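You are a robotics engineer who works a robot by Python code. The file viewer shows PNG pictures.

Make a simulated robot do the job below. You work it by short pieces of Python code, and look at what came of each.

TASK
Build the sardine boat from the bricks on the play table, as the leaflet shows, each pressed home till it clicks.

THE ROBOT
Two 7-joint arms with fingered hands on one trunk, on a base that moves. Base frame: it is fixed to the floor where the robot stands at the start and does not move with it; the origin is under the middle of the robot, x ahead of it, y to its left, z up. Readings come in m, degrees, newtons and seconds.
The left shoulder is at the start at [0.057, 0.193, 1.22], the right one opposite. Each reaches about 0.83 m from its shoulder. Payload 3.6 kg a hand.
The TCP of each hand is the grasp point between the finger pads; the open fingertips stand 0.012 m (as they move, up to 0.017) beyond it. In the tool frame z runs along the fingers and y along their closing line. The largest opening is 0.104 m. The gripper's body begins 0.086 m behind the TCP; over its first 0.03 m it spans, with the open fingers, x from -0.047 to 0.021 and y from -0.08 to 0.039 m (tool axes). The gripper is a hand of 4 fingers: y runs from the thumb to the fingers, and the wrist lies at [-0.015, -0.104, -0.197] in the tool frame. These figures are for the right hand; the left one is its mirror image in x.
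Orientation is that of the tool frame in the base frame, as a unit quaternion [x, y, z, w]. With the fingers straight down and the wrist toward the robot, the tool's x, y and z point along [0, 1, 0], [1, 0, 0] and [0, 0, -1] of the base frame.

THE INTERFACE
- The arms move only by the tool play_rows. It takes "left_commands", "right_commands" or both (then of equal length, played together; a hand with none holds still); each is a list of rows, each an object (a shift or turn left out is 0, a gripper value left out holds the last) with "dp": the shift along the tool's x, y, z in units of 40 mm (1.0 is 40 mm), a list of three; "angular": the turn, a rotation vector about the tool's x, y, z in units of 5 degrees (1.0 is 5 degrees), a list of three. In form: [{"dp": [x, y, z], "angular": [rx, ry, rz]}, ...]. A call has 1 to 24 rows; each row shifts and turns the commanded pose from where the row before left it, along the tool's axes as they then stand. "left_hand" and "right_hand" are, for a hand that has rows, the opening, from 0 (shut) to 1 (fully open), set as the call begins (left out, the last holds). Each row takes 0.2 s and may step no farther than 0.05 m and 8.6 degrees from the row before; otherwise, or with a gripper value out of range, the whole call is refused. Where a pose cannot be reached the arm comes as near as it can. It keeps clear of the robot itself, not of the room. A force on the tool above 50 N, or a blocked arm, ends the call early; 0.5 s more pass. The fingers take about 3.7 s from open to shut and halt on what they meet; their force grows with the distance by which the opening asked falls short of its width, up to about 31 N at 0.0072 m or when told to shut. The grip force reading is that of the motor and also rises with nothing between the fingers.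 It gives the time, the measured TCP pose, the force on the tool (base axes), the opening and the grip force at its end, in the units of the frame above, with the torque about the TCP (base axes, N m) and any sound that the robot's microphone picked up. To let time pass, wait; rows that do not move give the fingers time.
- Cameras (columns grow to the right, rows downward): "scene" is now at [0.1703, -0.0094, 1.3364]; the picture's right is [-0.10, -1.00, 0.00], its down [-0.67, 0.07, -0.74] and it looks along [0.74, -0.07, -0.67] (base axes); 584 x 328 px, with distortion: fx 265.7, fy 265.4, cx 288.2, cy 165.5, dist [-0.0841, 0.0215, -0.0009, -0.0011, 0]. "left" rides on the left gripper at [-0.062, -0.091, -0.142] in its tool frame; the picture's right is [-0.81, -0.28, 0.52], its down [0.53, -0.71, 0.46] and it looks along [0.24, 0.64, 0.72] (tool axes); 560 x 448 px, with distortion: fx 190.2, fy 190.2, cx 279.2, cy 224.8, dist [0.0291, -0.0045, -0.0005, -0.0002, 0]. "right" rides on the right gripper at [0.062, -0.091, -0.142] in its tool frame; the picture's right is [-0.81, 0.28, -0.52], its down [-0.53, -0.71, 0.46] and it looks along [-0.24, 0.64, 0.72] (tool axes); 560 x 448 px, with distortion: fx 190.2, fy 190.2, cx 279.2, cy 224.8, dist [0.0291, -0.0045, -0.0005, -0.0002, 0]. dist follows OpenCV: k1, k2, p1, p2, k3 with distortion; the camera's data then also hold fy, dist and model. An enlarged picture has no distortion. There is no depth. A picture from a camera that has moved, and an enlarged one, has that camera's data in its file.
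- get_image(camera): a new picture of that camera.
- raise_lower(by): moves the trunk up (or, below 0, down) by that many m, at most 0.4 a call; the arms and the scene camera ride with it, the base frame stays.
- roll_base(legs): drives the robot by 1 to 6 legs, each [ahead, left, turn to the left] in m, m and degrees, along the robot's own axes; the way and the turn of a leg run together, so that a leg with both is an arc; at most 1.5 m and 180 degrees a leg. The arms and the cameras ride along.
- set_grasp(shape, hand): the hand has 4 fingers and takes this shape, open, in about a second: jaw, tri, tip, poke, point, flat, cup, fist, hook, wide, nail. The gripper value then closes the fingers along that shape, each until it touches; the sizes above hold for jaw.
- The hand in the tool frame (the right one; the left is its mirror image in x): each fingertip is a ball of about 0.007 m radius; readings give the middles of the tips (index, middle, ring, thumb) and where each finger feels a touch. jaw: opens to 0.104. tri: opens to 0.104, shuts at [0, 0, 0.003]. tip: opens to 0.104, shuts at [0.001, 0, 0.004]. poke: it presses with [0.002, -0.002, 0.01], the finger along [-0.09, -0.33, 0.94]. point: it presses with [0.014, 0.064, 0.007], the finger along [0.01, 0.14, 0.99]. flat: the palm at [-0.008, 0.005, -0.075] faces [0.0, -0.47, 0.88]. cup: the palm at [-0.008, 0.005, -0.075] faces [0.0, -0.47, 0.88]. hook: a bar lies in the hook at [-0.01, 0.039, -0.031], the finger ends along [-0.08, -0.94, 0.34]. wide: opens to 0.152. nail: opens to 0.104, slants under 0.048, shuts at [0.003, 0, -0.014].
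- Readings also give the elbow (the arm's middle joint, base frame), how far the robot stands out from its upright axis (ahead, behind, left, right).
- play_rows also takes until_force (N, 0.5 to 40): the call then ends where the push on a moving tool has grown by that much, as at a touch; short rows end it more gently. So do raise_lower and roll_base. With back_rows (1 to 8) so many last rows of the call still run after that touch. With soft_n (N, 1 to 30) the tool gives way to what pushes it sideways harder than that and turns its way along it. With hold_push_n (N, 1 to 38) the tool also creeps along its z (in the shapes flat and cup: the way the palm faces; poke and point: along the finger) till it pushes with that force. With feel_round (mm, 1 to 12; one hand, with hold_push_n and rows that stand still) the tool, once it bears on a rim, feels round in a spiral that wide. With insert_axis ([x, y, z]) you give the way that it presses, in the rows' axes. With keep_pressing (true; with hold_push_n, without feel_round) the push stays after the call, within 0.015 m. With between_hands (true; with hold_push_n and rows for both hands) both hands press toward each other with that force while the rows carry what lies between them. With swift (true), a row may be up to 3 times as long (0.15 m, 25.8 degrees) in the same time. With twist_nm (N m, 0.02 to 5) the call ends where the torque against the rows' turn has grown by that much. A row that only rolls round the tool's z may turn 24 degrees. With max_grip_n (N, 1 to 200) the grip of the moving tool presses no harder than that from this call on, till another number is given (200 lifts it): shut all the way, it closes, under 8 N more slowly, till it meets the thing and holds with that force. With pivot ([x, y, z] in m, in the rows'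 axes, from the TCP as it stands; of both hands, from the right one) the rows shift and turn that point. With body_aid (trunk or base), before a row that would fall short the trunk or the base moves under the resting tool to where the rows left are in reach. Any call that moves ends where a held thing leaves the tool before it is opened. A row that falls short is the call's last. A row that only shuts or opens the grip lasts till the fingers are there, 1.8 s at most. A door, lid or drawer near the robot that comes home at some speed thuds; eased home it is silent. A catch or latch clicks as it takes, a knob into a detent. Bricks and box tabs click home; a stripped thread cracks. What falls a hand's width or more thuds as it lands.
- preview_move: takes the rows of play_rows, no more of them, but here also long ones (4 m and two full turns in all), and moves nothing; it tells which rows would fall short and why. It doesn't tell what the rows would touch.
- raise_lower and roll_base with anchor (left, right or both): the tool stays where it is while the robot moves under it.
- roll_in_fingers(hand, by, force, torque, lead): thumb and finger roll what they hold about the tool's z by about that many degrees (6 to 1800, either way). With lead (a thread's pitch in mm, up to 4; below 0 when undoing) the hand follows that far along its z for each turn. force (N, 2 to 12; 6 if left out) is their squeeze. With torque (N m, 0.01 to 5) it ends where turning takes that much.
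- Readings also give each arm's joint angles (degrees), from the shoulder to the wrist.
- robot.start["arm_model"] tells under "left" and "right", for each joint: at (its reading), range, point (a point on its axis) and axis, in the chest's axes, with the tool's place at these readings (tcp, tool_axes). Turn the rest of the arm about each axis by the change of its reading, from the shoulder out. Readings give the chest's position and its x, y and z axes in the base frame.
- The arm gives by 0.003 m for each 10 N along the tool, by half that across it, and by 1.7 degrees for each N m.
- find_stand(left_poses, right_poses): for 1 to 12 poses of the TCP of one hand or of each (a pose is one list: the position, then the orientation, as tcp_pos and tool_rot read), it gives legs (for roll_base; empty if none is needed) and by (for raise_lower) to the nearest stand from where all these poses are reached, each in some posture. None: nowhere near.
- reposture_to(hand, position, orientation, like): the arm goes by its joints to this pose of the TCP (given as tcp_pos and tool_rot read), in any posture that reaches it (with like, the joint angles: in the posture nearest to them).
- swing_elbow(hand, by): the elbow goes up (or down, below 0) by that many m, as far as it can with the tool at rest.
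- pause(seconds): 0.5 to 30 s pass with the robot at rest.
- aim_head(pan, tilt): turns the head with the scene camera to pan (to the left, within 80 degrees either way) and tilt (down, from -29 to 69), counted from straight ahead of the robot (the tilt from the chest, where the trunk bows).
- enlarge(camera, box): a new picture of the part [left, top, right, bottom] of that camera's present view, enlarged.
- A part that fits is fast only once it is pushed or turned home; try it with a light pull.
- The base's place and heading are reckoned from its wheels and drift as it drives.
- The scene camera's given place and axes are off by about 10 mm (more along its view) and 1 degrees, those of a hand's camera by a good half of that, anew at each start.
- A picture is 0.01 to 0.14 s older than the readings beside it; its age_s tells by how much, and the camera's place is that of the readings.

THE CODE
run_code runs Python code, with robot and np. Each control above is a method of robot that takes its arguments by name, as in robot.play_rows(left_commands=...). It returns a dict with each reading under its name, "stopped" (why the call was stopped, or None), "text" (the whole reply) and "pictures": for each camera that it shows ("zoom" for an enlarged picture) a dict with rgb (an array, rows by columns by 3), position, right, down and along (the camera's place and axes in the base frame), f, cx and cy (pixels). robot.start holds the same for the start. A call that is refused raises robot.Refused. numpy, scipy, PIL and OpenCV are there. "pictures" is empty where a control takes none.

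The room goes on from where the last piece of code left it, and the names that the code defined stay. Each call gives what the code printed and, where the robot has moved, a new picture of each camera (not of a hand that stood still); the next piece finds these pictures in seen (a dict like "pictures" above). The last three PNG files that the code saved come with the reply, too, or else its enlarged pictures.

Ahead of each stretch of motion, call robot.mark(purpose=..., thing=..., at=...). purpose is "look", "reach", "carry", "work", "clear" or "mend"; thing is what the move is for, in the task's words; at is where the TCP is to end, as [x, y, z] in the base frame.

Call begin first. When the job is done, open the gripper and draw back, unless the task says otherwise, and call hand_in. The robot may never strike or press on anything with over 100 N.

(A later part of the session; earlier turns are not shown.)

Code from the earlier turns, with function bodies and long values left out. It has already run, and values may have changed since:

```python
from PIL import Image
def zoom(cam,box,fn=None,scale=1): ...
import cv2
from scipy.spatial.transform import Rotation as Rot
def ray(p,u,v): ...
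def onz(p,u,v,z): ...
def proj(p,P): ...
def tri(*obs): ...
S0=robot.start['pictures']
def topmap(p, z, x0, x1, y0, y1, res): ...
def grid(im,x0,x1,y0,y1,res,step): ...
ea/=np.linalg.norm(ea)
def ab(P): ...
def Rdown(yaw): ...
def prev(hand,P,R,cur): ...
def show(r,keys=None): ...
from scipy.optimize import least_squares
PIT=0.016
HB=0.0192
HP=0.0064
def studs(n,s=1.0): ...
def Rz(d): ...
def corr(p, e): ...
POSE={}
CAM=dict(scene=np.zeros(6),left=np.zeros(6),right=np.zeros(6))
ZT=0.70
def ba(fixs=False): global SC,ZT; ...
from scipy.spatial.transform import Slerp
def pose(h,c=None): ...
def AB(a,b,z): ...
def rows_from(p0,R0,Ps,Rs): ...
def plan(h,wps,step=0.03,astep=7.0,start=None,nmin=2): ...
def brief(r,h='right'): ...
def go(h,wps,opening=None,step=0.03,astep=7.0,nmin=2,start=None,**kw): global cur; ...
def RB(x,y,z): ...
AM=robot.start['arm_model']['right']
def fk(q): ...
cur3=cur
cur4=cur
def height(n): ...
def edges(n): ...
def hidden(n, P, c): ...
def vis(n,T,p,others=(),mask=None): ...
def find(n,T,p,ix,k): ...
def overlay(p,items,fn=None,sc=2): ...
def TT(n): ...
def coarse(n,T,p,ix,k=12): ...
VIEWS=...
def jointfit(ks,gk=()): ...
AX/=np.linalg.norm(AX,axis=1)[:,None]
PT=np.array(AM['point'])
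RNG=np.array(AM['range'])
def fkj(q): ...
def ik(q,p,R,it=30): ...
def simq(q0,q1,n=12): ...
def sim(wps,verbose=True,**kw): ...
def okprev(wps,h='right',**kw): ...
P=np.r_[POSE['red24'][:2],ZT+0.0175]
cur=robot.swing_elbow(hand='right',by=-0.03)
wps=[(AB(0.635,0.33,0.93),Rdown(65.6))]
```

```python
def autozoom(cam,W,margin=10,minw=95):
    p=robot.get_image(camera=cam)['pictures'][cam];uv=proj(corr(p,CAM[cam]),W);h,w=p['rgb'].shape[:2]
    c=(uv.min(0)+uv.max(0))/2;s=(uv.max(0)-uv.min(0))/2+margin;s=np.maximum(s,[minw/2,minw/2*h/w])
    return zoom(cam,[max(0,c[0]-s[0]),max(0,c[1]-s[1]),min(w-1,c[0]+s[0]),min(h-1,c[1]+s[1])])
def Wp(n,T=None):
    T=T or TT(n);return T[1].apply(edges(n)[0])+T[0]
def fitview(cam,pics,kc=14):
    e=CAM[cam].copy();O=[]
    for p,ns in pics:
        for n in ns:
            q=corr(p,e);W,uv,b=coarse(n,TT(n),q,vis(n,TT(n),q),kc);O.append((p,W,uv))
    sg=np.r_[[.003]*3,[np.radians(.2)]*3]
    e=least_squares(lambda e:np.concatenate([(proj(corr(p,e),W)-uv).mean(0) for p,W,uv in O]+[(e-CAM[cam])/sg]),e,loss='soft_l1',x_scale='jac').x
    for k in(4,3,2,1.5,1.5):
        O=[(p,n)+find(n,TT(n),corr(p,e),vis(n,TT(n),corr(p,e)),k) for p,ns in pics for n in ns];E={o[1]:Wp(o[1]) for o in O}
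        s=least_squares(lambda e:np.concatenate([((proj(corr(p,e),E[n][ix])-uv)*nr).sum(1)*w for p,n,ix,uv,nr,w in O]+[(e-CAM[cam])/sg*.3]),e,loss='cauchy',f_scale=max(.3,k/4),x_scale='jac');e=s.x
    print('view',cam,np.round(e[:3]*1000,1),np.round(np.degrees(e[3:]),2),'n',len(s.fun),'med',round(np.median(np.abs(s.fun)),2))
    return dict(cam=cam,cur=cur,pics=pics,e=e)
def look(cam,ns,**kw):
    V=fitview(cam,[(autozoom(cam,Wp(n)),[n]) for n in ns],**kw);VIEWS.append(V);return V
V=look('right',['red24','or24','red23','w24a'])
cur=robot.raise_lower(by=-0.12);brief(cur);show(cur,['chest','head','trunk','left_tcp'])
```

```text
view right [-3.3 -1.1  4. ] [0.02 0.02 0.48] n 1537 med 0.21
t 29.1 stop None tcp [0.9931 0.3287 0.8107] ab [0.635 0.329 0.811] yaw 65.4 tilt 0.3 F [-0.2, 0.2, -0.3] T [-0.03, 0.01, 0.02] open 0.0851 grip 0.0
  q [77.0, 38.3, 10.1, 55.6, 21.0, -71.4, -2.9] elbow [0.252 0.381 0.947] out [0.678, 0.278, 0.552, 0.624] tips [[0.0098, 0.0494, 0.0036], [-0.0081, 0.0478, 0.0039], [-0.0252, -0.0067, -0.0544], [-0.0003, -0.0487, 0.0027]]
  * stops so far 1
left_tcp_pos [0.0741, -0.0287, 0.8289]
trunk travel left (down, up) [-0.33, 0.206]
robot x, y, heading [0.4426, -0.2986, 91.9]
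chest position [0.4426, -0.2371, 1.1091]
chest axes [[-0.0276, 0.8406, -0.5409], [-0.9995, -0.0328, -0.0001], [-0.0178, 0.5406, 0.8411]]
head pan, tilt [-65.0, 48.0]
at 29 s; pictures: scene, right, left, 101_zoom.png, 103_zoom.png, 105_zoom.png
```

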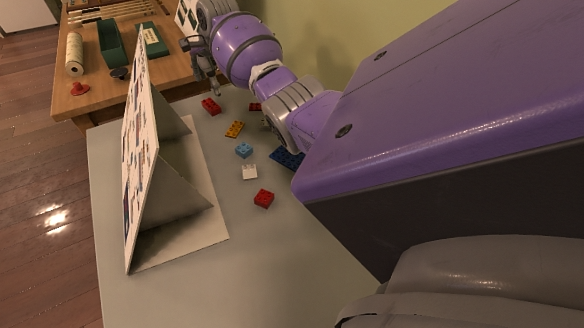

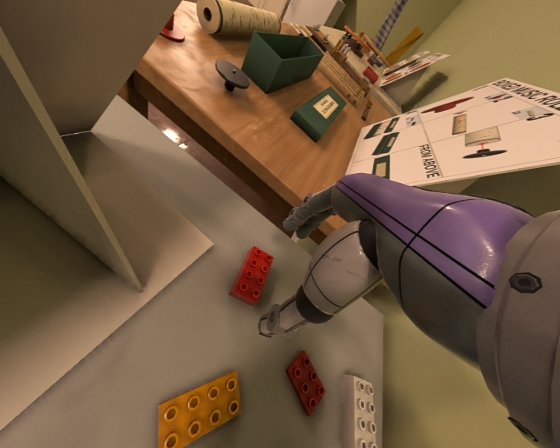

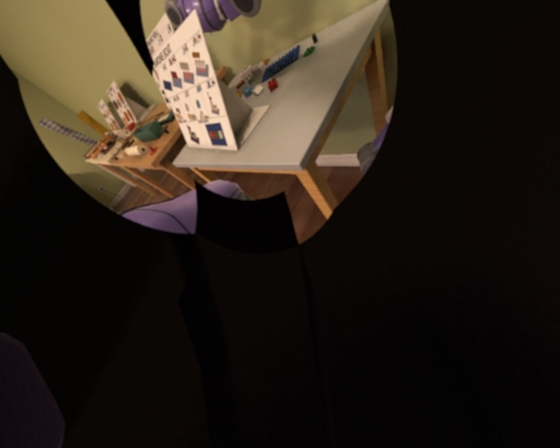

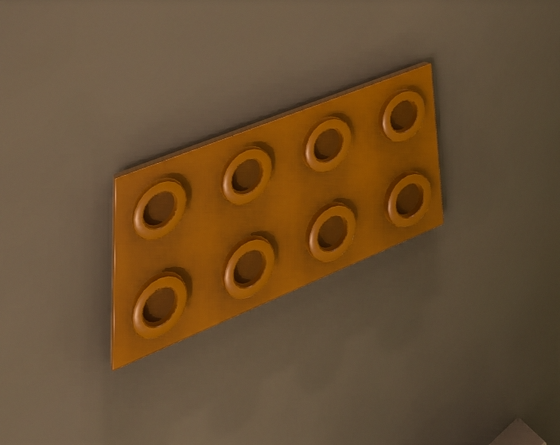

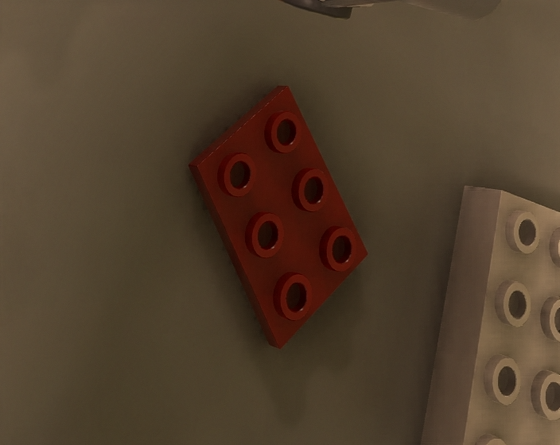

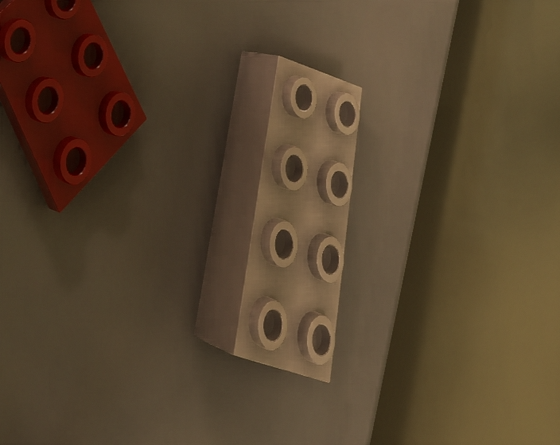

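```python
V=look('right',['red24','or24','red23']);Vs=look('scene',['red24','or24','blue','slope','red22'])
def tipsW(c=None):
    c=c or cur;p,R=pose('right',c);return R.apply(c['right_fingertips'])+p
def drawtips(q,im,sc=2):
    for P in tipsW()[[0,1,3]]:
        d=P-q['position'];d/=np.linalg.norm(d);a=np.cross(d,[0,0,1.]);a/=np.linalg.norm(a);b=np.cross(d,a);t=np.linspace(0,6.283,24)
        for u,v in (proj(q,np.r_[P+0.007*(np.outer(np.cos(t),a)+np.outer(np.sin(t),b)),[P]])+.5)*sc-.5:cv2.circle(im,(int(u),int(v)),1,(255,0,255),-1)
    return im
def snap(cam,W,items,fn,e=None,**kw):
    z=autozoom(cam,W,**kw);q=corr(z,CAM[cam] if e is None else e);Image.fromarray(drawtips(q,overlay(q,items))).save(fn);return z
snap('right',np.r_[tipsW()[[0,1,3]],Wp('red24')],[('red24',TT('red24'))],'a.png',V['e'],margin=18)
snap('scene',np.r_[tipsW()[[0,1,3]],Wp('red24')],[('red24',TT('red24'))],'b.png',Vs['e']);
```

```text
view right [-1.2 -1.   3.2] [0.11 0.05 0.43] n 1105 med 0.22
view scene [ 4.8 -4.6 10.2] [-0.67 -0.03 -0.02] n 1503 med 0.18
at 29 s; pictures: a.png, b.png
```

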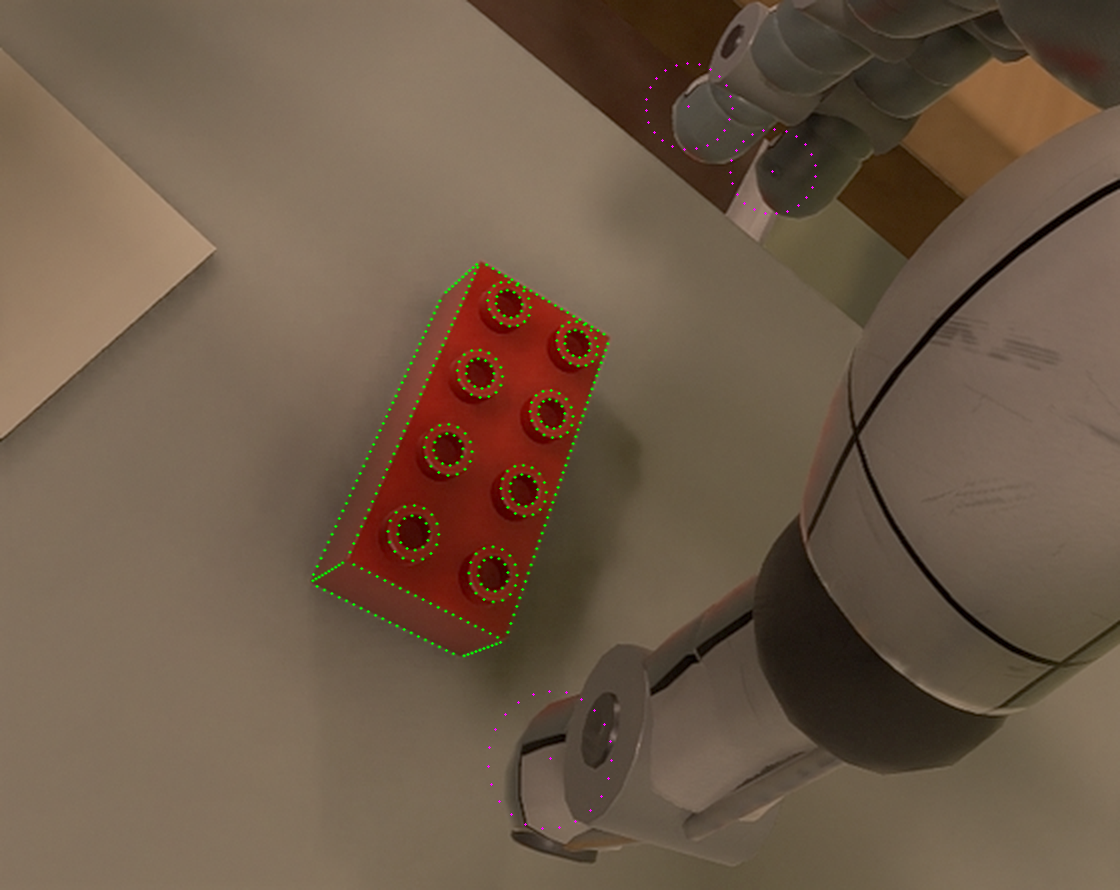

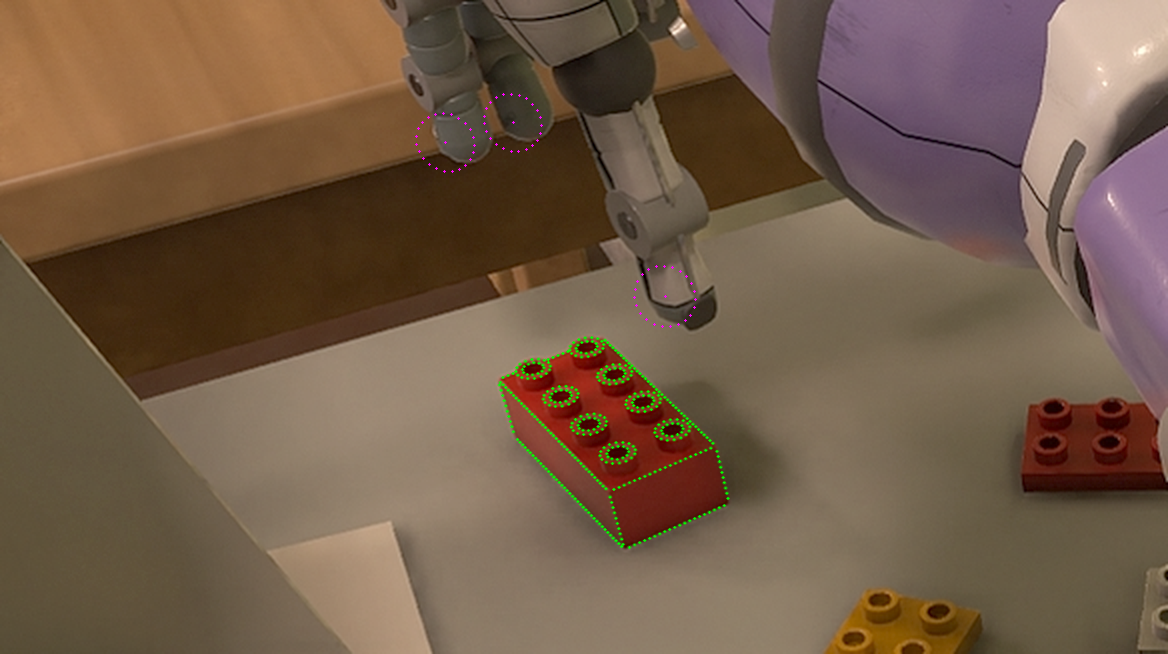

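```python
za=autozoom('right',np.r_[tipsW()[[0,1,3]],Wp('red24')],margin=18);zb=autozoom('scene',np.r_[tipsW()[[0,1,3]],Wp('red24')])
qa,qb=corr(za,V['e']),corr(zb,Vs['e']);D=[]
for P,a,b in zip(tipsW()[[0,1,3]],[(712,122),(795,178),(565,780)],[(464,135),(525,113),(684,297)]):
    X,e=tri((qa,a[0]/2-.25,a[1]/2-.25),(qb,b[0]/2-.25,b[1]/2-.25));D.append(P-X);print(pose('right')[1].inv().apply(P-X).round(4),e)
    for q,c in((qa,a),(qb,b)):print('   fixed z',pose('right')[1].inv().apply(P-onz(q,c[0]/2-.25,c[1]/2-.25,P[2])).round(4))
```

```text
[0.0047 0.0006 0.0006] [0.0002, 0.0002]
   fixed z [ 0.0047  0.     -0.    ]
   fixed z [ 0.0053 -0.0005 -0.    ]
[ 0.0038 -0.0006  0.001 ] [0.0001, 0.0001]
   fixed z [ 0.0043 -0.0016 -0.    ]
   fixed z [ 0.0046 -0.0025 -0.    ]
[ 0.0037  0.001  -0.0015] [0.0005, 0.0005]
   fixed z [ 0.0025  0.0014 -0.    ]
   fixed z [ 0.0034  0.0029 -0.    ]
at 29 s; pictures: 129_zoom.png, 131_zoom.png
```

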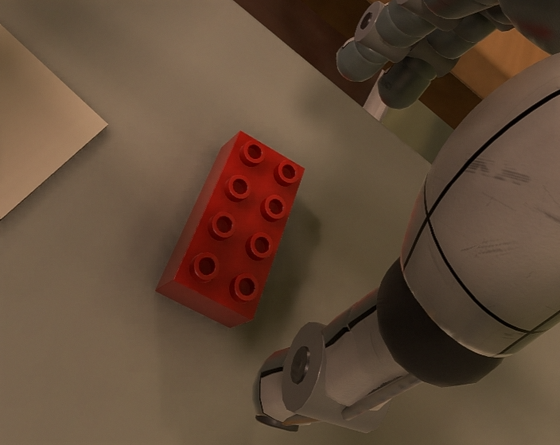

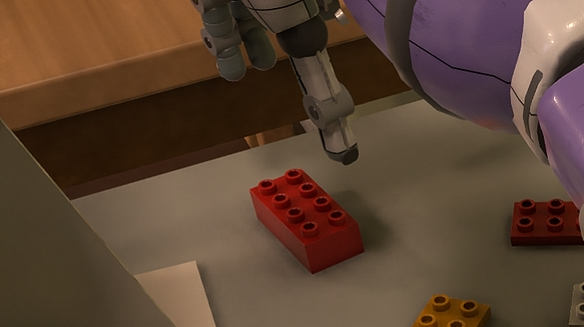

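```python
dW=pose('right')[1].apply([0.004,0.0003,0]);dW[2]=0
def cam_axes(p):return np.array([p['right'],p['down'],p['along']])
for n in POSE:POSE[n]=POSE[n]+np.r_[dW[:2],0]
for v in VIEWS:v['e']=v['e']+np.r_[cam_axes(v['pics'][0][0])@dW,0,0,0]
CAM['right']=V['e'].copy();CAM['scene']=Vs['e'].copy();print(CAM,ZT)
Rg=Rdown(POSE['red24'][2]);P=np.r_[POSE['red24'][:2],ZT+0.017]
wps=[(P+[0,0,0.035],Rg),(P,Rg)]
robot.mark(purpose='reach',thing='red 2x4 brick',at=P.tolist())
if okprev(wps,step=0.018):
    go('right',wps,step=0.018)
    snap('right',np.r_[tipsW()[[0,1,3]],Wp('red24')],[('red24',TT('red24'))],'a.png',margin=18)
    snap('scene',np.r_[tipsW()[[0,1,3]],Wp('red24')],[('red24',TT('red24'))],'b.png');print(P)
```

```text
{'scene': array([ 0.00149189, -0.00290441,  0.00864804, -0.01177481, -0.00053245,
       -0.00033451]), 'left': array([ 0.00125142, -0.00360631, -0.01034212,  0.00210289, -0.00162453,
       -0.00845533]), 'right': array([-0.00436954, -0.00333025,  0.00244368,  0.00184166,  0.00081756,
        0.00743301])} 0.7205787296344525
t 30.8 stop None tcp [0.998  0.3463 0.7371] ab [0.652 0.323 0.737] yaw 66.0 tilt 0.4 F [0.2, -0.3, -0.6] T [0.02, 0.0, 0.0] open 0.0851 grip 0.0
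  q [81.1, 35.7, 8.4, 35.9, 20.9, -54.7, -8.5] elbow [0.258 0.357 0.955] out [0.694, 0.278, 0.552, 0.628] tips [[0.0098, 0.0494, 0.0036], [-0.0081, 0.0478, 0.0039], [-0.0252, -0.0067, -0.0544], [-0.0003, -0.0487, 0.0027]]
  * right joints allow a turn about the tool's z of [50.0, -10.0]
  * stops so far 1
[0.99644442 0.34400249 0.73757873]
at 31 s; pictures: scene, right, a.png, b.png
```

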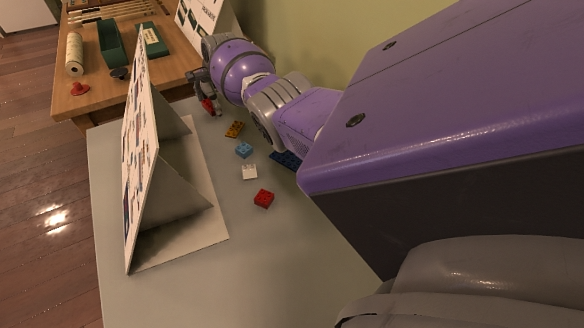

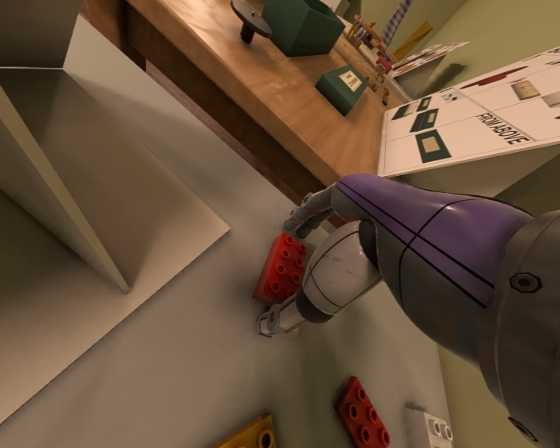

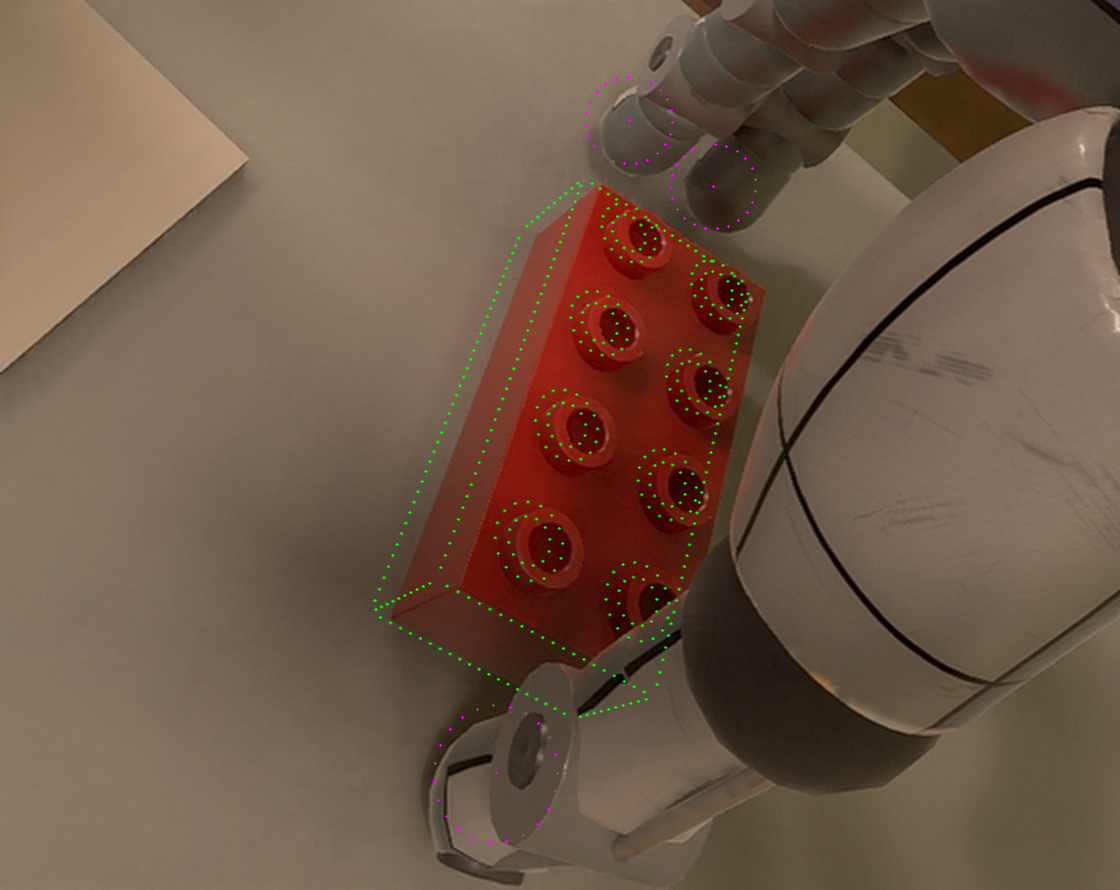

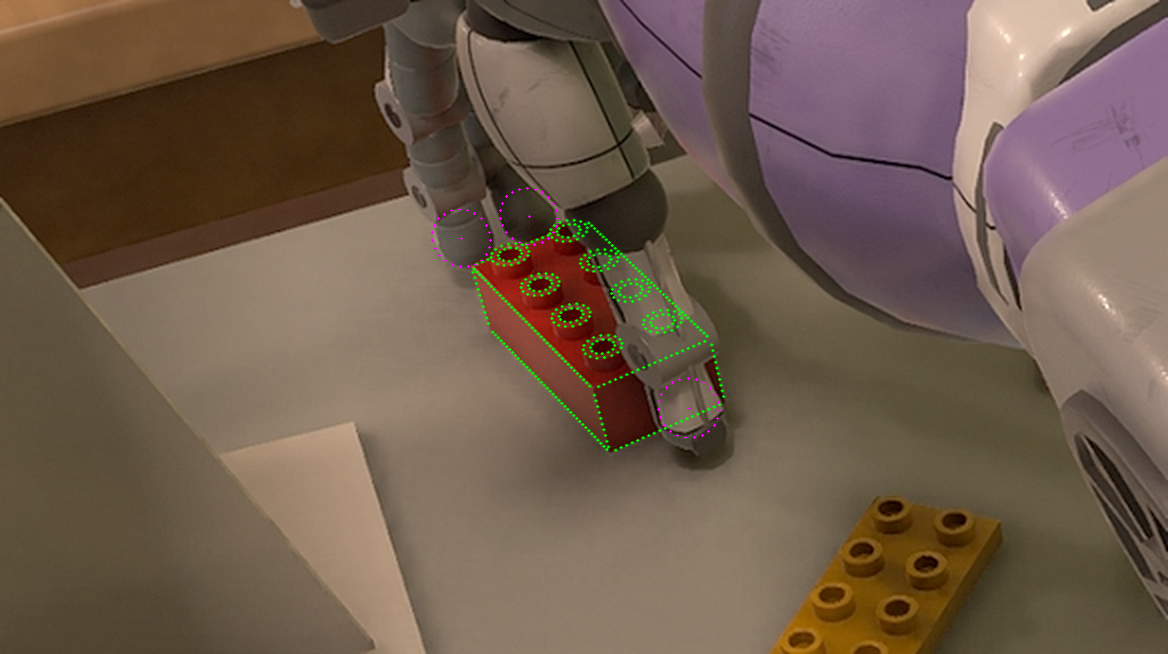

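```python
for v in VIEWS:
    if v['cam']=='right':
        p,R=pose('right',v['cur']);q=v['pics'][0][0];print(R.inv().apply(q['position']-p).round(4),R.inv().apply(cam_axes(q)).round(3).ravel())
for i in range(3):
    r=robot.get_image(camera='right');q=r['pictures']['right'];p,R=pose('right');print(R.inv().apply(q['position']-p).round(4),R.inv().apply(cam_axes(q)).round(3).ravel(),r.get('right_tcp_pos'),list(r.keys()))
q=seen['right'];print(R.inv().apply(q['position']-p).round(4))
print(cur['pictures'].keys())
if 'right' in cur['pictures']:print(R.inv().apply(cur['pictures']['right']['position']-p).round(4))
p,R=pose('right',robot.start);print(R.inv().apply(S0['right']['position']-p).round(4),R.inv().apply(cam_axes(S0['right'])).round(4))
```

```text
[ 0.0631 -0.0893 -0.1431] [-0.812  0.274 -0.516 -0.531 -0.714  0.456 -0.243  0.644  0.725]
[ 0.061  -0.0908 -0.1415] [-0.811  0.274 -0.517 -0.533 -0.712  0.457 -0.243  0.646  0.724]
[ 0.061  -0.0901 -0.1418] [-0.811  0.274 -0.516 -0.532 -0.713  0.457 -0.242  0.646  0.724]
[ 0.0634 -0.09   -0.1418] [-0.808  0.275 -0.521 -0.535 -0.712  0.455 -0.246  0.646  0.722]
[ 0.0628 -0.0891 -0.1425] [-0.811  0.276 -0.516 -0.533 -0.714  0.455 -0.243  0.644  0.725]
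[ 0.0613 -0.0913 -0.1425] [-0.809  0.276 -0.519 -0.534 -0.712  0.455 -0.244  0.645  0.724] None ['stopped', 'text', 'taken', 'pictures']
[ 0.0613 -0.0913 -0.1425] [-0.809  0.276 -0.519 -0.534 -0.712  0.455 -0.244  0.645  0.724] None ['stopped', 'text', 'taken', 'pictures']
[ 0.0613 -0.0913 -0.1425] [-0.809  0.276 -0.519 -0.534 -0.712  0.455 -0.244  0.645  0.724] None ['stopped', 'text', 'taken', 'pictures']
[ 0.0613 -0.0913 -0.1425]
dict_keys([])
[ 0.0634 -0.0905 -0.1414] [[-0.8107  0.2753 -0.5167]
 [-0.5328 -0.7127  0.4562]
 [-0.2427  0.6451  0.7245]]
at 31 s; pictures: none, as the robot has not moved
```

```python
p_,R_=pose('right',V['cur']);q=corr(V['pics'][0][0],V['e'])
XC=[R_.inv().apply(q['position']-p_),Rot.from_matrix(np.array([[-0.8105,0.275,-0.5172],[-0.533,-0.7128,0.456],[-0.2433,0.6452,0.7242]]).T)*Rot.from_rotvec(np.radians([.14,.04,.44]))]
def hc(p,T):
    q=dict(p);q['position']=T[0]+T[1].apply(XC[0]);q['right'],q['down'],q['along']=(T[1]*XC[1]).as_matrix().T;return q
def mul(A,B):return (A[0]+A[1].apply(B[0]),A[1]*B[1])
def inv(A):return (-A[1].inv().apply(A[0]),A[1].inv())
ID=(np.zeros(3),Rot.identity())
def nudge(T,x):return (T[0]+x[:3],Rot.from_rotvec(x[3:6])*T[1])
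FULL=dict(S0['right'])
def thumbmask(z):
    q=hc(z,ID);m=np.ones(z['rgb'].shape[:2],np.uint8);tip=np.array(cur['right_fingertips'][3]);base=np.array([0.002,-0.028,-0.075])
    for s in np.linspace(0,1.15,20):
        P=tip+s*(base-tip);r=0.009+0.008*s;d=P-q['position'];d/=np.linalg.norm(d);a=np.cross(d,[0,0,1.]);a/=np.linalg.norm(a);b=np.cross(d,a);t=np.linspace(0,6.283,24)
        cv2.fillPoly(m,[proj(q,P+r*(np.outer(np.cos(t),a)+np.outer(np.sin(t),b))).astype(np.int32)],0)
    return m>0
def hzoom(Wt,margin=8,minw=94):
    uv=proj(hc(FULL,ID),Wt);uv=np.clip(uv,0,[559,447]);c=(uv.min(0)+uv.max(0))/2;s=np.maximum((uv.max(0)-uv.min(0))/2+margin,[minw/2,minw*.4])
    z=zoom('right',[max(0,c[0]-s[0]),max(0,c[1]-s[1]),min(559,c[0]+s[0]),min(447,c[1]+s[1])]);z=dict(z);z['mask']=thumbmask(z);return hc(z,ID)
def fitgroup(T0,parts,zs,sig,occ=(),kc=16,ks=(4,3,2,1.5,1.5)):
    # T0: group pose in the tool frame; parts: [(name, pose in group)]; zs: pictures with the camera in the tool frame
    def its(x):return [(n,mul(nudge(T0,x),L)) for n,L in parts]
    x=np.zeros(6);sig=np.array(sig)
    if kc:
        O=[]
        for z in zs:
            for i,(n,T) in enumerate(its(x)):
                ix=vis(n,T,z,its(x)+list(occ))
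                if len(ix)>60:W,uv,b=coarse(n,T,z,ix,kc);O.append((z,i,edges(n)[0][ix],uv,min(len(ix)/200,1.5)))
        def f(x):
            I=its(x);return np.concatenate([(proj(z,I[i][1][1].apply(P)+I[i][1][0])-uv).mean(0)*w for z,i,P,uv,w in O]+[x/sig])
        x=least_squares(f,x,loss='soft_l1',x_scale=sig).x
    for k in ks:
        O=[]
        for z in zs:
            for i,(n,T) in enumerate(its(x)):
                ix,uv,nr,w=find(n,T,z,vis(n,T,z,its(x)+list(occ)),k)
                if len(ix):O.append((z,i,edges(n)[0][ix],uv,nr,w))
        def f(x):
            I=its(x);return np.concatenate([((proj(z,I[i][1][1].apply(P)+I[i][1][0])-uv)*nr).sum(1)*w for z,i,P,uv,nr,w in O]+[np.tile(x/sig*.2,50)])
        s=least_squares(f,x,loss='cauchy',f_scale=max(.35,k/4),x_scale=sig);x=s.x
    return nudge(T0,x),x,len(s.fun)-300,round(float(np.median(np.abs(s.fun[:-300]))),2)
def locate(ns,occ=(),fn=None,T=None,**kw):
    # tool pose in the model world from loose pieces
    T=T or pose('right');W0=TT(ns[0]);parts=[(n,mul(inv(W0),TT(n))) for n in ns];T0=mul(inv(T),W0)
    zs=[hzoom(Wp(n,mul(T0,L))) for n,L in parts]
    Tg,x,m,med=fitgroup(T0,parts,zs,np.r_[[.003]*3,np.radians([.2,.2,.4])],occ,**kw)
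    print('locate shift(tool)',(x[:3]*1000).round(1),np.degrees(x[3:]).round(2),m,med)
    if fn:overlay(zs[0],[(n,mul(Tg,L)) for n,L in parts]+list(occ),fn)
    return mul(W0,inv(Tg))
def descr(T):
    up=T[1].apply([0,0,1]);x=T[1].apply([1,0,0]);return 'pos %s yaw %.1f up %s'%((T[0]*1000).round(1),np.degrees(np.arctan2(x[1],x[0])),np.degrees(up[:2]).round(1))
EST=locate(['red24','red23'],fn='a.png');H=mul(inv(EST),TT('red24'));print('brick in tool',descr(H))
def grip(v,n=1,**kw):
    global cur
    cur=robot.play_rows(right_commands=[{}]*n,right_hand=float(v),**kw);brief(cur)
def inhand(n,H,fn='b.png',occ=(),sig=np.r_[[.003]*3,np.radians([3,3,4])],**kw):
    z=hzoom(Wp(n,H));Hn,x,m,med=fitgroup(H,[(n,ID)],[z],sig,occ,ks=(7,5,4,3,2,1.5,1.5),**kw)
    print('in hand',descr(Hn),m,med);overlay(z,[(n,Hn)],fn);return Hn
grip(0);H=inhand('red24',H)
```

```text
locate shift(tool) [-0.6  2.2 -0.9] [-0.06  0.06 -0.04] 541 0.21
brick in tool pos [-0.1 -0.6 15.6] yaw 90.3 up [-0.1  0.3]
t 32.9 stop None tcp [0.998  0.3464 0.7372] ab [0.652 0.323 0.737] yaw 65.9 tilt 0.4 F [0.3, -0.4, 0.1] T [-0.01, 0.02, 0.0] open 0.054 grip 30.9
  q [81.1, 35.6, 8.4, 35.9, 20.9, -54.7, -8.5] elbow [0.258 0.357 0.955] out [0.688, 0.278, 0.552, 0.628] tips [[0.0084, 0.0314, 0.0038], [-0.0093, 0.0316, 0.0042], [-0.0244, -0.0064, -0.0604], [0.0002, -0.04, 0.0036]]
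  * left_mean force [0.17, -0.11, 0.05]
  * right_mean force [0.07, 0.0, -0.25]
  * right_touch [[0.008, 0.028, 0.0038], [-0.0091, 0.0278, 0.0044], None, [0.0, -0.0364, 0.0028]]
  * right joints allow a turn about the tool's z of [50.0, -10.0]
  * stops so far 1
in hand pos [-0.4 -2.7 14.8] yaw 91.2 up [ 0.1 -0.6] 272 0.23
at 33 s; pictures: scene, right, a.png, b.png
```

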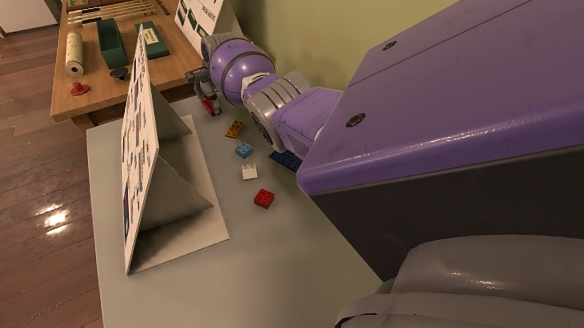

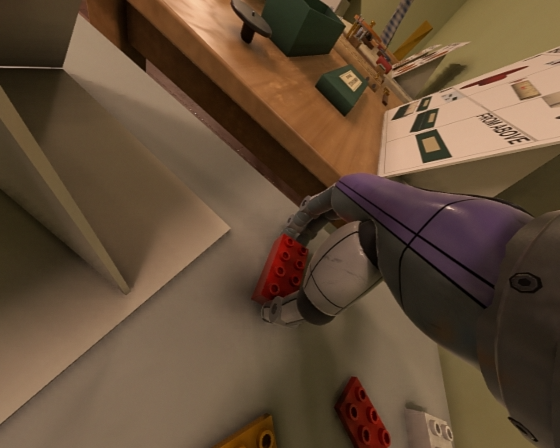

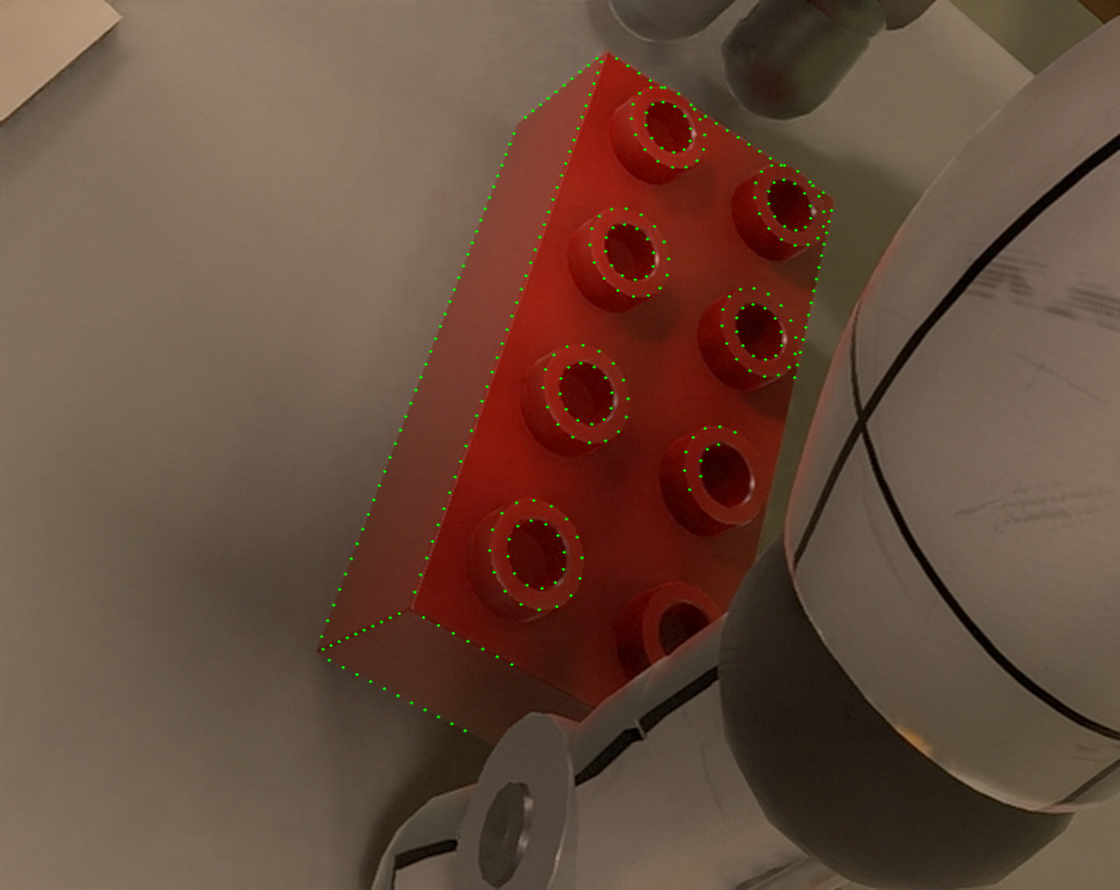

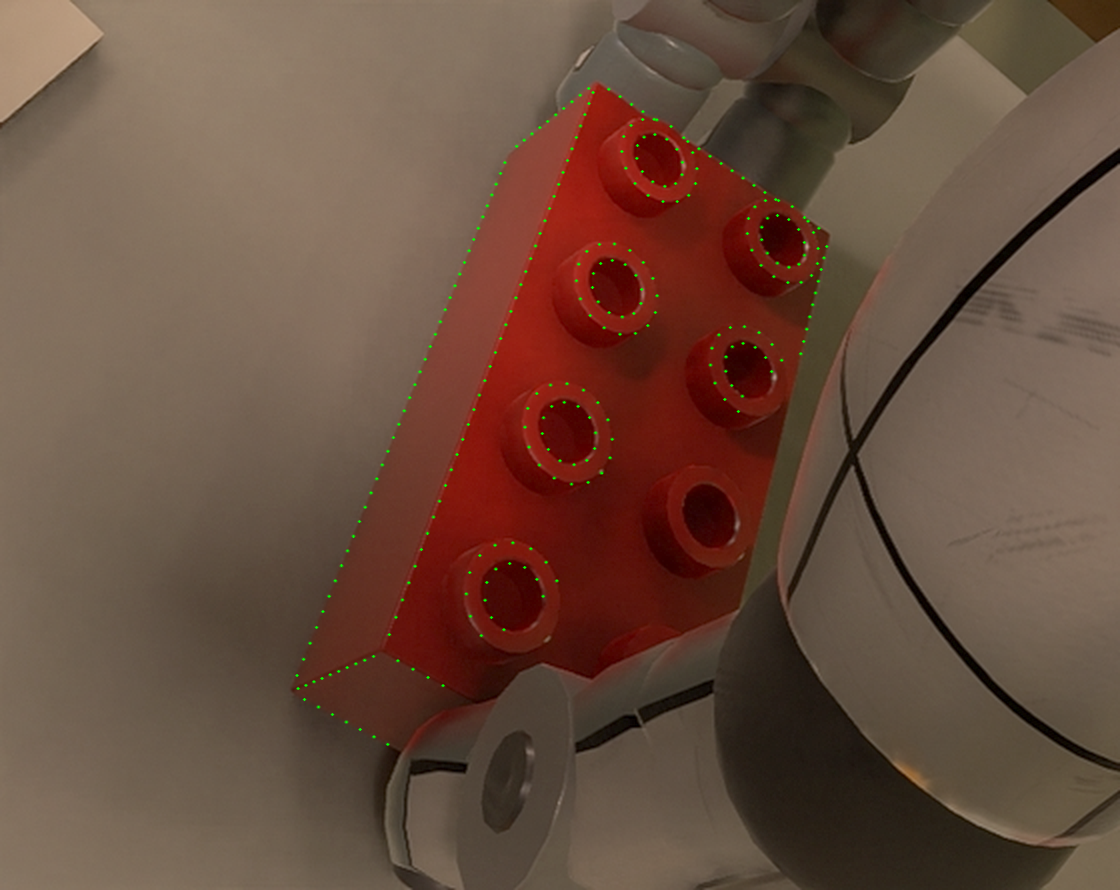

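```python
XC[0]=XC[0]+[0,-0.0012,0];H=(H[0]+[0,-0.0012,0],H[1])
# layout in the plate frame: column 0 is the far end (+x of the plate), +y is the table's front side
def cell(c0,c1,z,y=0,yaw=0):return (np.array([(4.5-(c0+c1)/2)*PIT,y,z]),Rz(yaw))
z0=0.0060
LAY=dict(plate=ID,red24=cell(2,5,z0),red22=cell(6,7,z0),w24b=cell(1,4,z0+HB),w24a=cell(5,8,z0+HB),or22=cell(1,2,z0+2*HB),or24=cell(3,6,z0+2*HB),green=cell(5,6,z0+2*HB+HP),slope=cell(7,8,z0+2*HB,0,180),w22=cell(2,3,z0+2*HB+HP),blue=cell(2,3,z0+3*HB+HP),red23=cell(2,4,z0+4*HB+HP),black=cell(2,2,z0+4*HB+2*HP,PIT/2))
BUILT=['plate']
def target(n,H,up=0):
    T=mul(mul(TT('plate'),LAY[n]),inv(H));return (T[0]+[0,0,up],T[1])
Tt=target('red24',H);print(ab(Tt[0]))
robot.mark(purpose='carry',thing='red 2x4 brick',at=Tt[0].tolist())
p,R=pose('right');wps=[(p+[0,0,0.035]-0.004*ea,R),(AB(0.50,0.39,0.80),Rdown(72))];sim(wps,step=0.025)
if okprev(wps,step=0.025):
    go('right',wps,step=0.025)
    cur=robot.raise_lower(by=0.09,anchor='right');brief(cur)
    sim([target('red24',H,0.03)])
```

```text
[0.355 0.449 0.741]
sim: elbow end [0.146 0.469 0.87 ] max b 0.469 min z 0.87 wrist end [0.403 0.432 0.997] b range 0.355 0.432 err 0.0 q [ 39.  39.  32.  97.  35. -84.  -3.]
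t 35.3 stop None tcp [0.9694 0.1811 0.8013] ab [0.499 0.39  0.801] yaw 71.8 tilt 0.4 F [0.7, -0.5, -0.4] T [-0.03, 0.01, 0.0] open 0.0493 grip 30.7
  q [38.7, 38.9, 33.1, 97.1, 35.6, -84.4, -3.1] elbow [0.143 0.468 0.869] out [0.526, 0.278, 0.552, 0.594] tips [[0.009, 0.0321, 0.004], [-0.0079, 0.032, 0.004], [-0.0249, -0.0035, -0.066], [0.0, -0.0396, 0.003]]
  * right_touch [[0.0094, 0.0282, 0.0046], [-0.0079, 0.0283, 0.0046], None, [-0.0002, -0.0365, 0.0028]]
  * right joints allow a turn about the tool's z of [160.0, -100.0]
  * stops so far 1
t 37.4 stop None tcp [0.9697 0.1816 0.8008] ab [0.499 0.39  0.801] yaw 71.8 tilt 0.5 F [-0.8, -0.1, 0.2] T [0.02, 0.01, -0.01] open 0.0493 grip 31.7
  q [33.4, 32.5, 29.9, 85.7, 30.6, -71.6, -9.0] elbow [0.122 0.453 0.938] out [0.527, 0.26, 0.554, 0.594] tips [[0.009, 0.0321, 0.004], [-0.0079, 0.032, 0.004], [-0.0249, -0.0035, -0.066], [0.0, -0.0396, 0.003]]
  * right_touch [[0.0098, 0.0281, 0.0038], [-0.0084, 0.0282, 0.0039], None, [0.0001, -0.0366, 0.0027]]
  * stops so far 1
sim: elbow end [-0.017  0.502  0.921] max b 0.502 min z 0.919 wrist end [0.268 0.505 0.97 ] b range 0.438 0.505 err 0.0 q [  4.  23.  46. 107.  46. -71. -22.]
at 37 s; pictures: scene, right, left
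```

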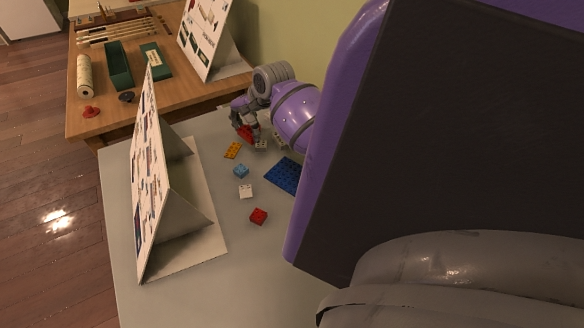

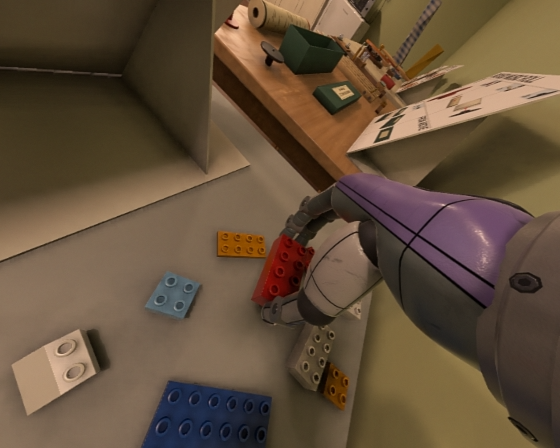

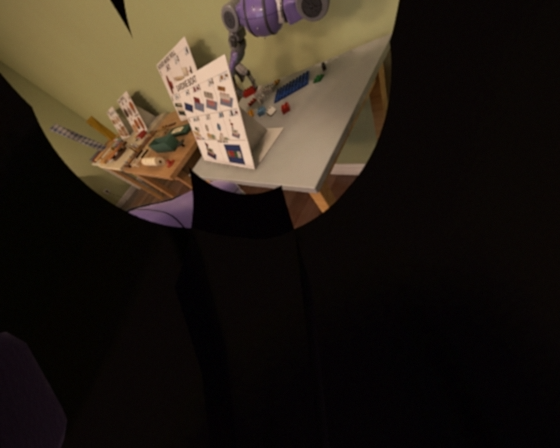

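```python
H=inhand('red24',H,kc=6)
robot.mark(purpose='look',thing='base plate',at=cur['right_tcp_pos'])
cur=robot.aim_head(pan=-18,tilt=62)
robot.mark(purpose='carry',thing='red 2x4 brick',at=target('red24',H)[0].tolist())
T1=target('red24',H,0.016);wps=[(T1[0]+[0,0,0.022]+0.03*ea,T1[1]),T1];sim(wps,step=0.025)
def seeboat(n,H,fn='a.png',parts=None,T=None,**kw):
    # pose of the plate group in the tool frame
    T0=mul(inv(T or pose('right')),TT('plate'));parts=parts or BUILT
    occ=[(n,H)] if n else []
    zs=[hzoom(T0[1].apply([[x,y,0.01] for x in xs for y in(-.02,.048)])+T0[0]) for xs in((-.08,0),(0,.08))]
    if n:zs.append(hzoom(np.r_[Wp(n,H),Wp(n,mul(T0,LAY[n]))],margin=14))
    Tg,x,m,med=fitgroup(T0,[(b,LAY[b]) for b in parts],zs,np.r_[[.003]*3,np.radians([.25,.25,1.0])],occ,**kw)
    print('boat shift(tool)',(x[:3]*1000).round(1),np.degrees(x[3:]).round(2),m,med)
    I=[(b,mul(Tg,LAY[b])) for b in parts]+occ
    overlay(zs[-1],I,fn);Image.fromarray(np.hstack([overlay(z,I) for z in zs[:2]])).resize((1680,668),Image.LANCZOS).save('c.png')
    if n:print('piece from its seat:',descr(mul(inv(mul(Tg,LAY[n])),H)))
    return Tg
if okprev(wps,step=0.025):
    go('right',wps,step=0.025);H=inhand('red24',H,kc=6);Tg=seeboat('red24',H)
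```

```text
in hand pos [-0.7 -3.3 16. ] yaw 90.4 up [-0.2 -0.9] 269 0.25
sim: elbow end [-0.019  0.495  0.916] max b 0.5 min z 0.916 wrist end [0.267 0.502 0.957] b range 0.442 0.503 err 0.0 q [  5.  22.  46. 106.  44. -69. -23.]
t 41.0 stop None tcp [0.9393 0.0315 0.7586] ab [0.357 0.448 0.759] yaw 80.1 tilt 0.6 F [-0.1, -0.1, -0.1] T [-0.01, 0.02, 0.01] open 0.0493 grip 30.8
  q [5.5, 21.5, 45.7, 105.3, 44.4, -69.2, -23.3] elbow [-0.015  0.493  0.917] out [0.38, 0.26, 0.554, 0.557] tips [[0.009, 0.0321, 0.004], [-0.0079, 0.032, 0.004], [-0.0249, -0.0035, -0.066], [0.0, -0.0396, 0.003]]
  * right_touch [[0.008, 0.0285, 0.0037], [-0.0077, 0.0273, 0.0042], None, [-0.0002, -0.0363, 0.0032]]
  * right joints allow a turn about the tool's z of [240.0, -170.0]
  * stops so far 1
in hand pos [-0.2 -3.9 15.2] yaw 90.4 up [-0.8 -0.9] 265 0.2
boat shift(tool) [-0.7  0.7 -1.6] [-0.06 -0.03  0.  ] 2133 0.19
piece from its seat: pos [ 1.4  1.5 15.2] yaw 0.2 up [-0.2 -0.7]
at 41 s; pictures: scene, right, b.png, a.png, c.png
```

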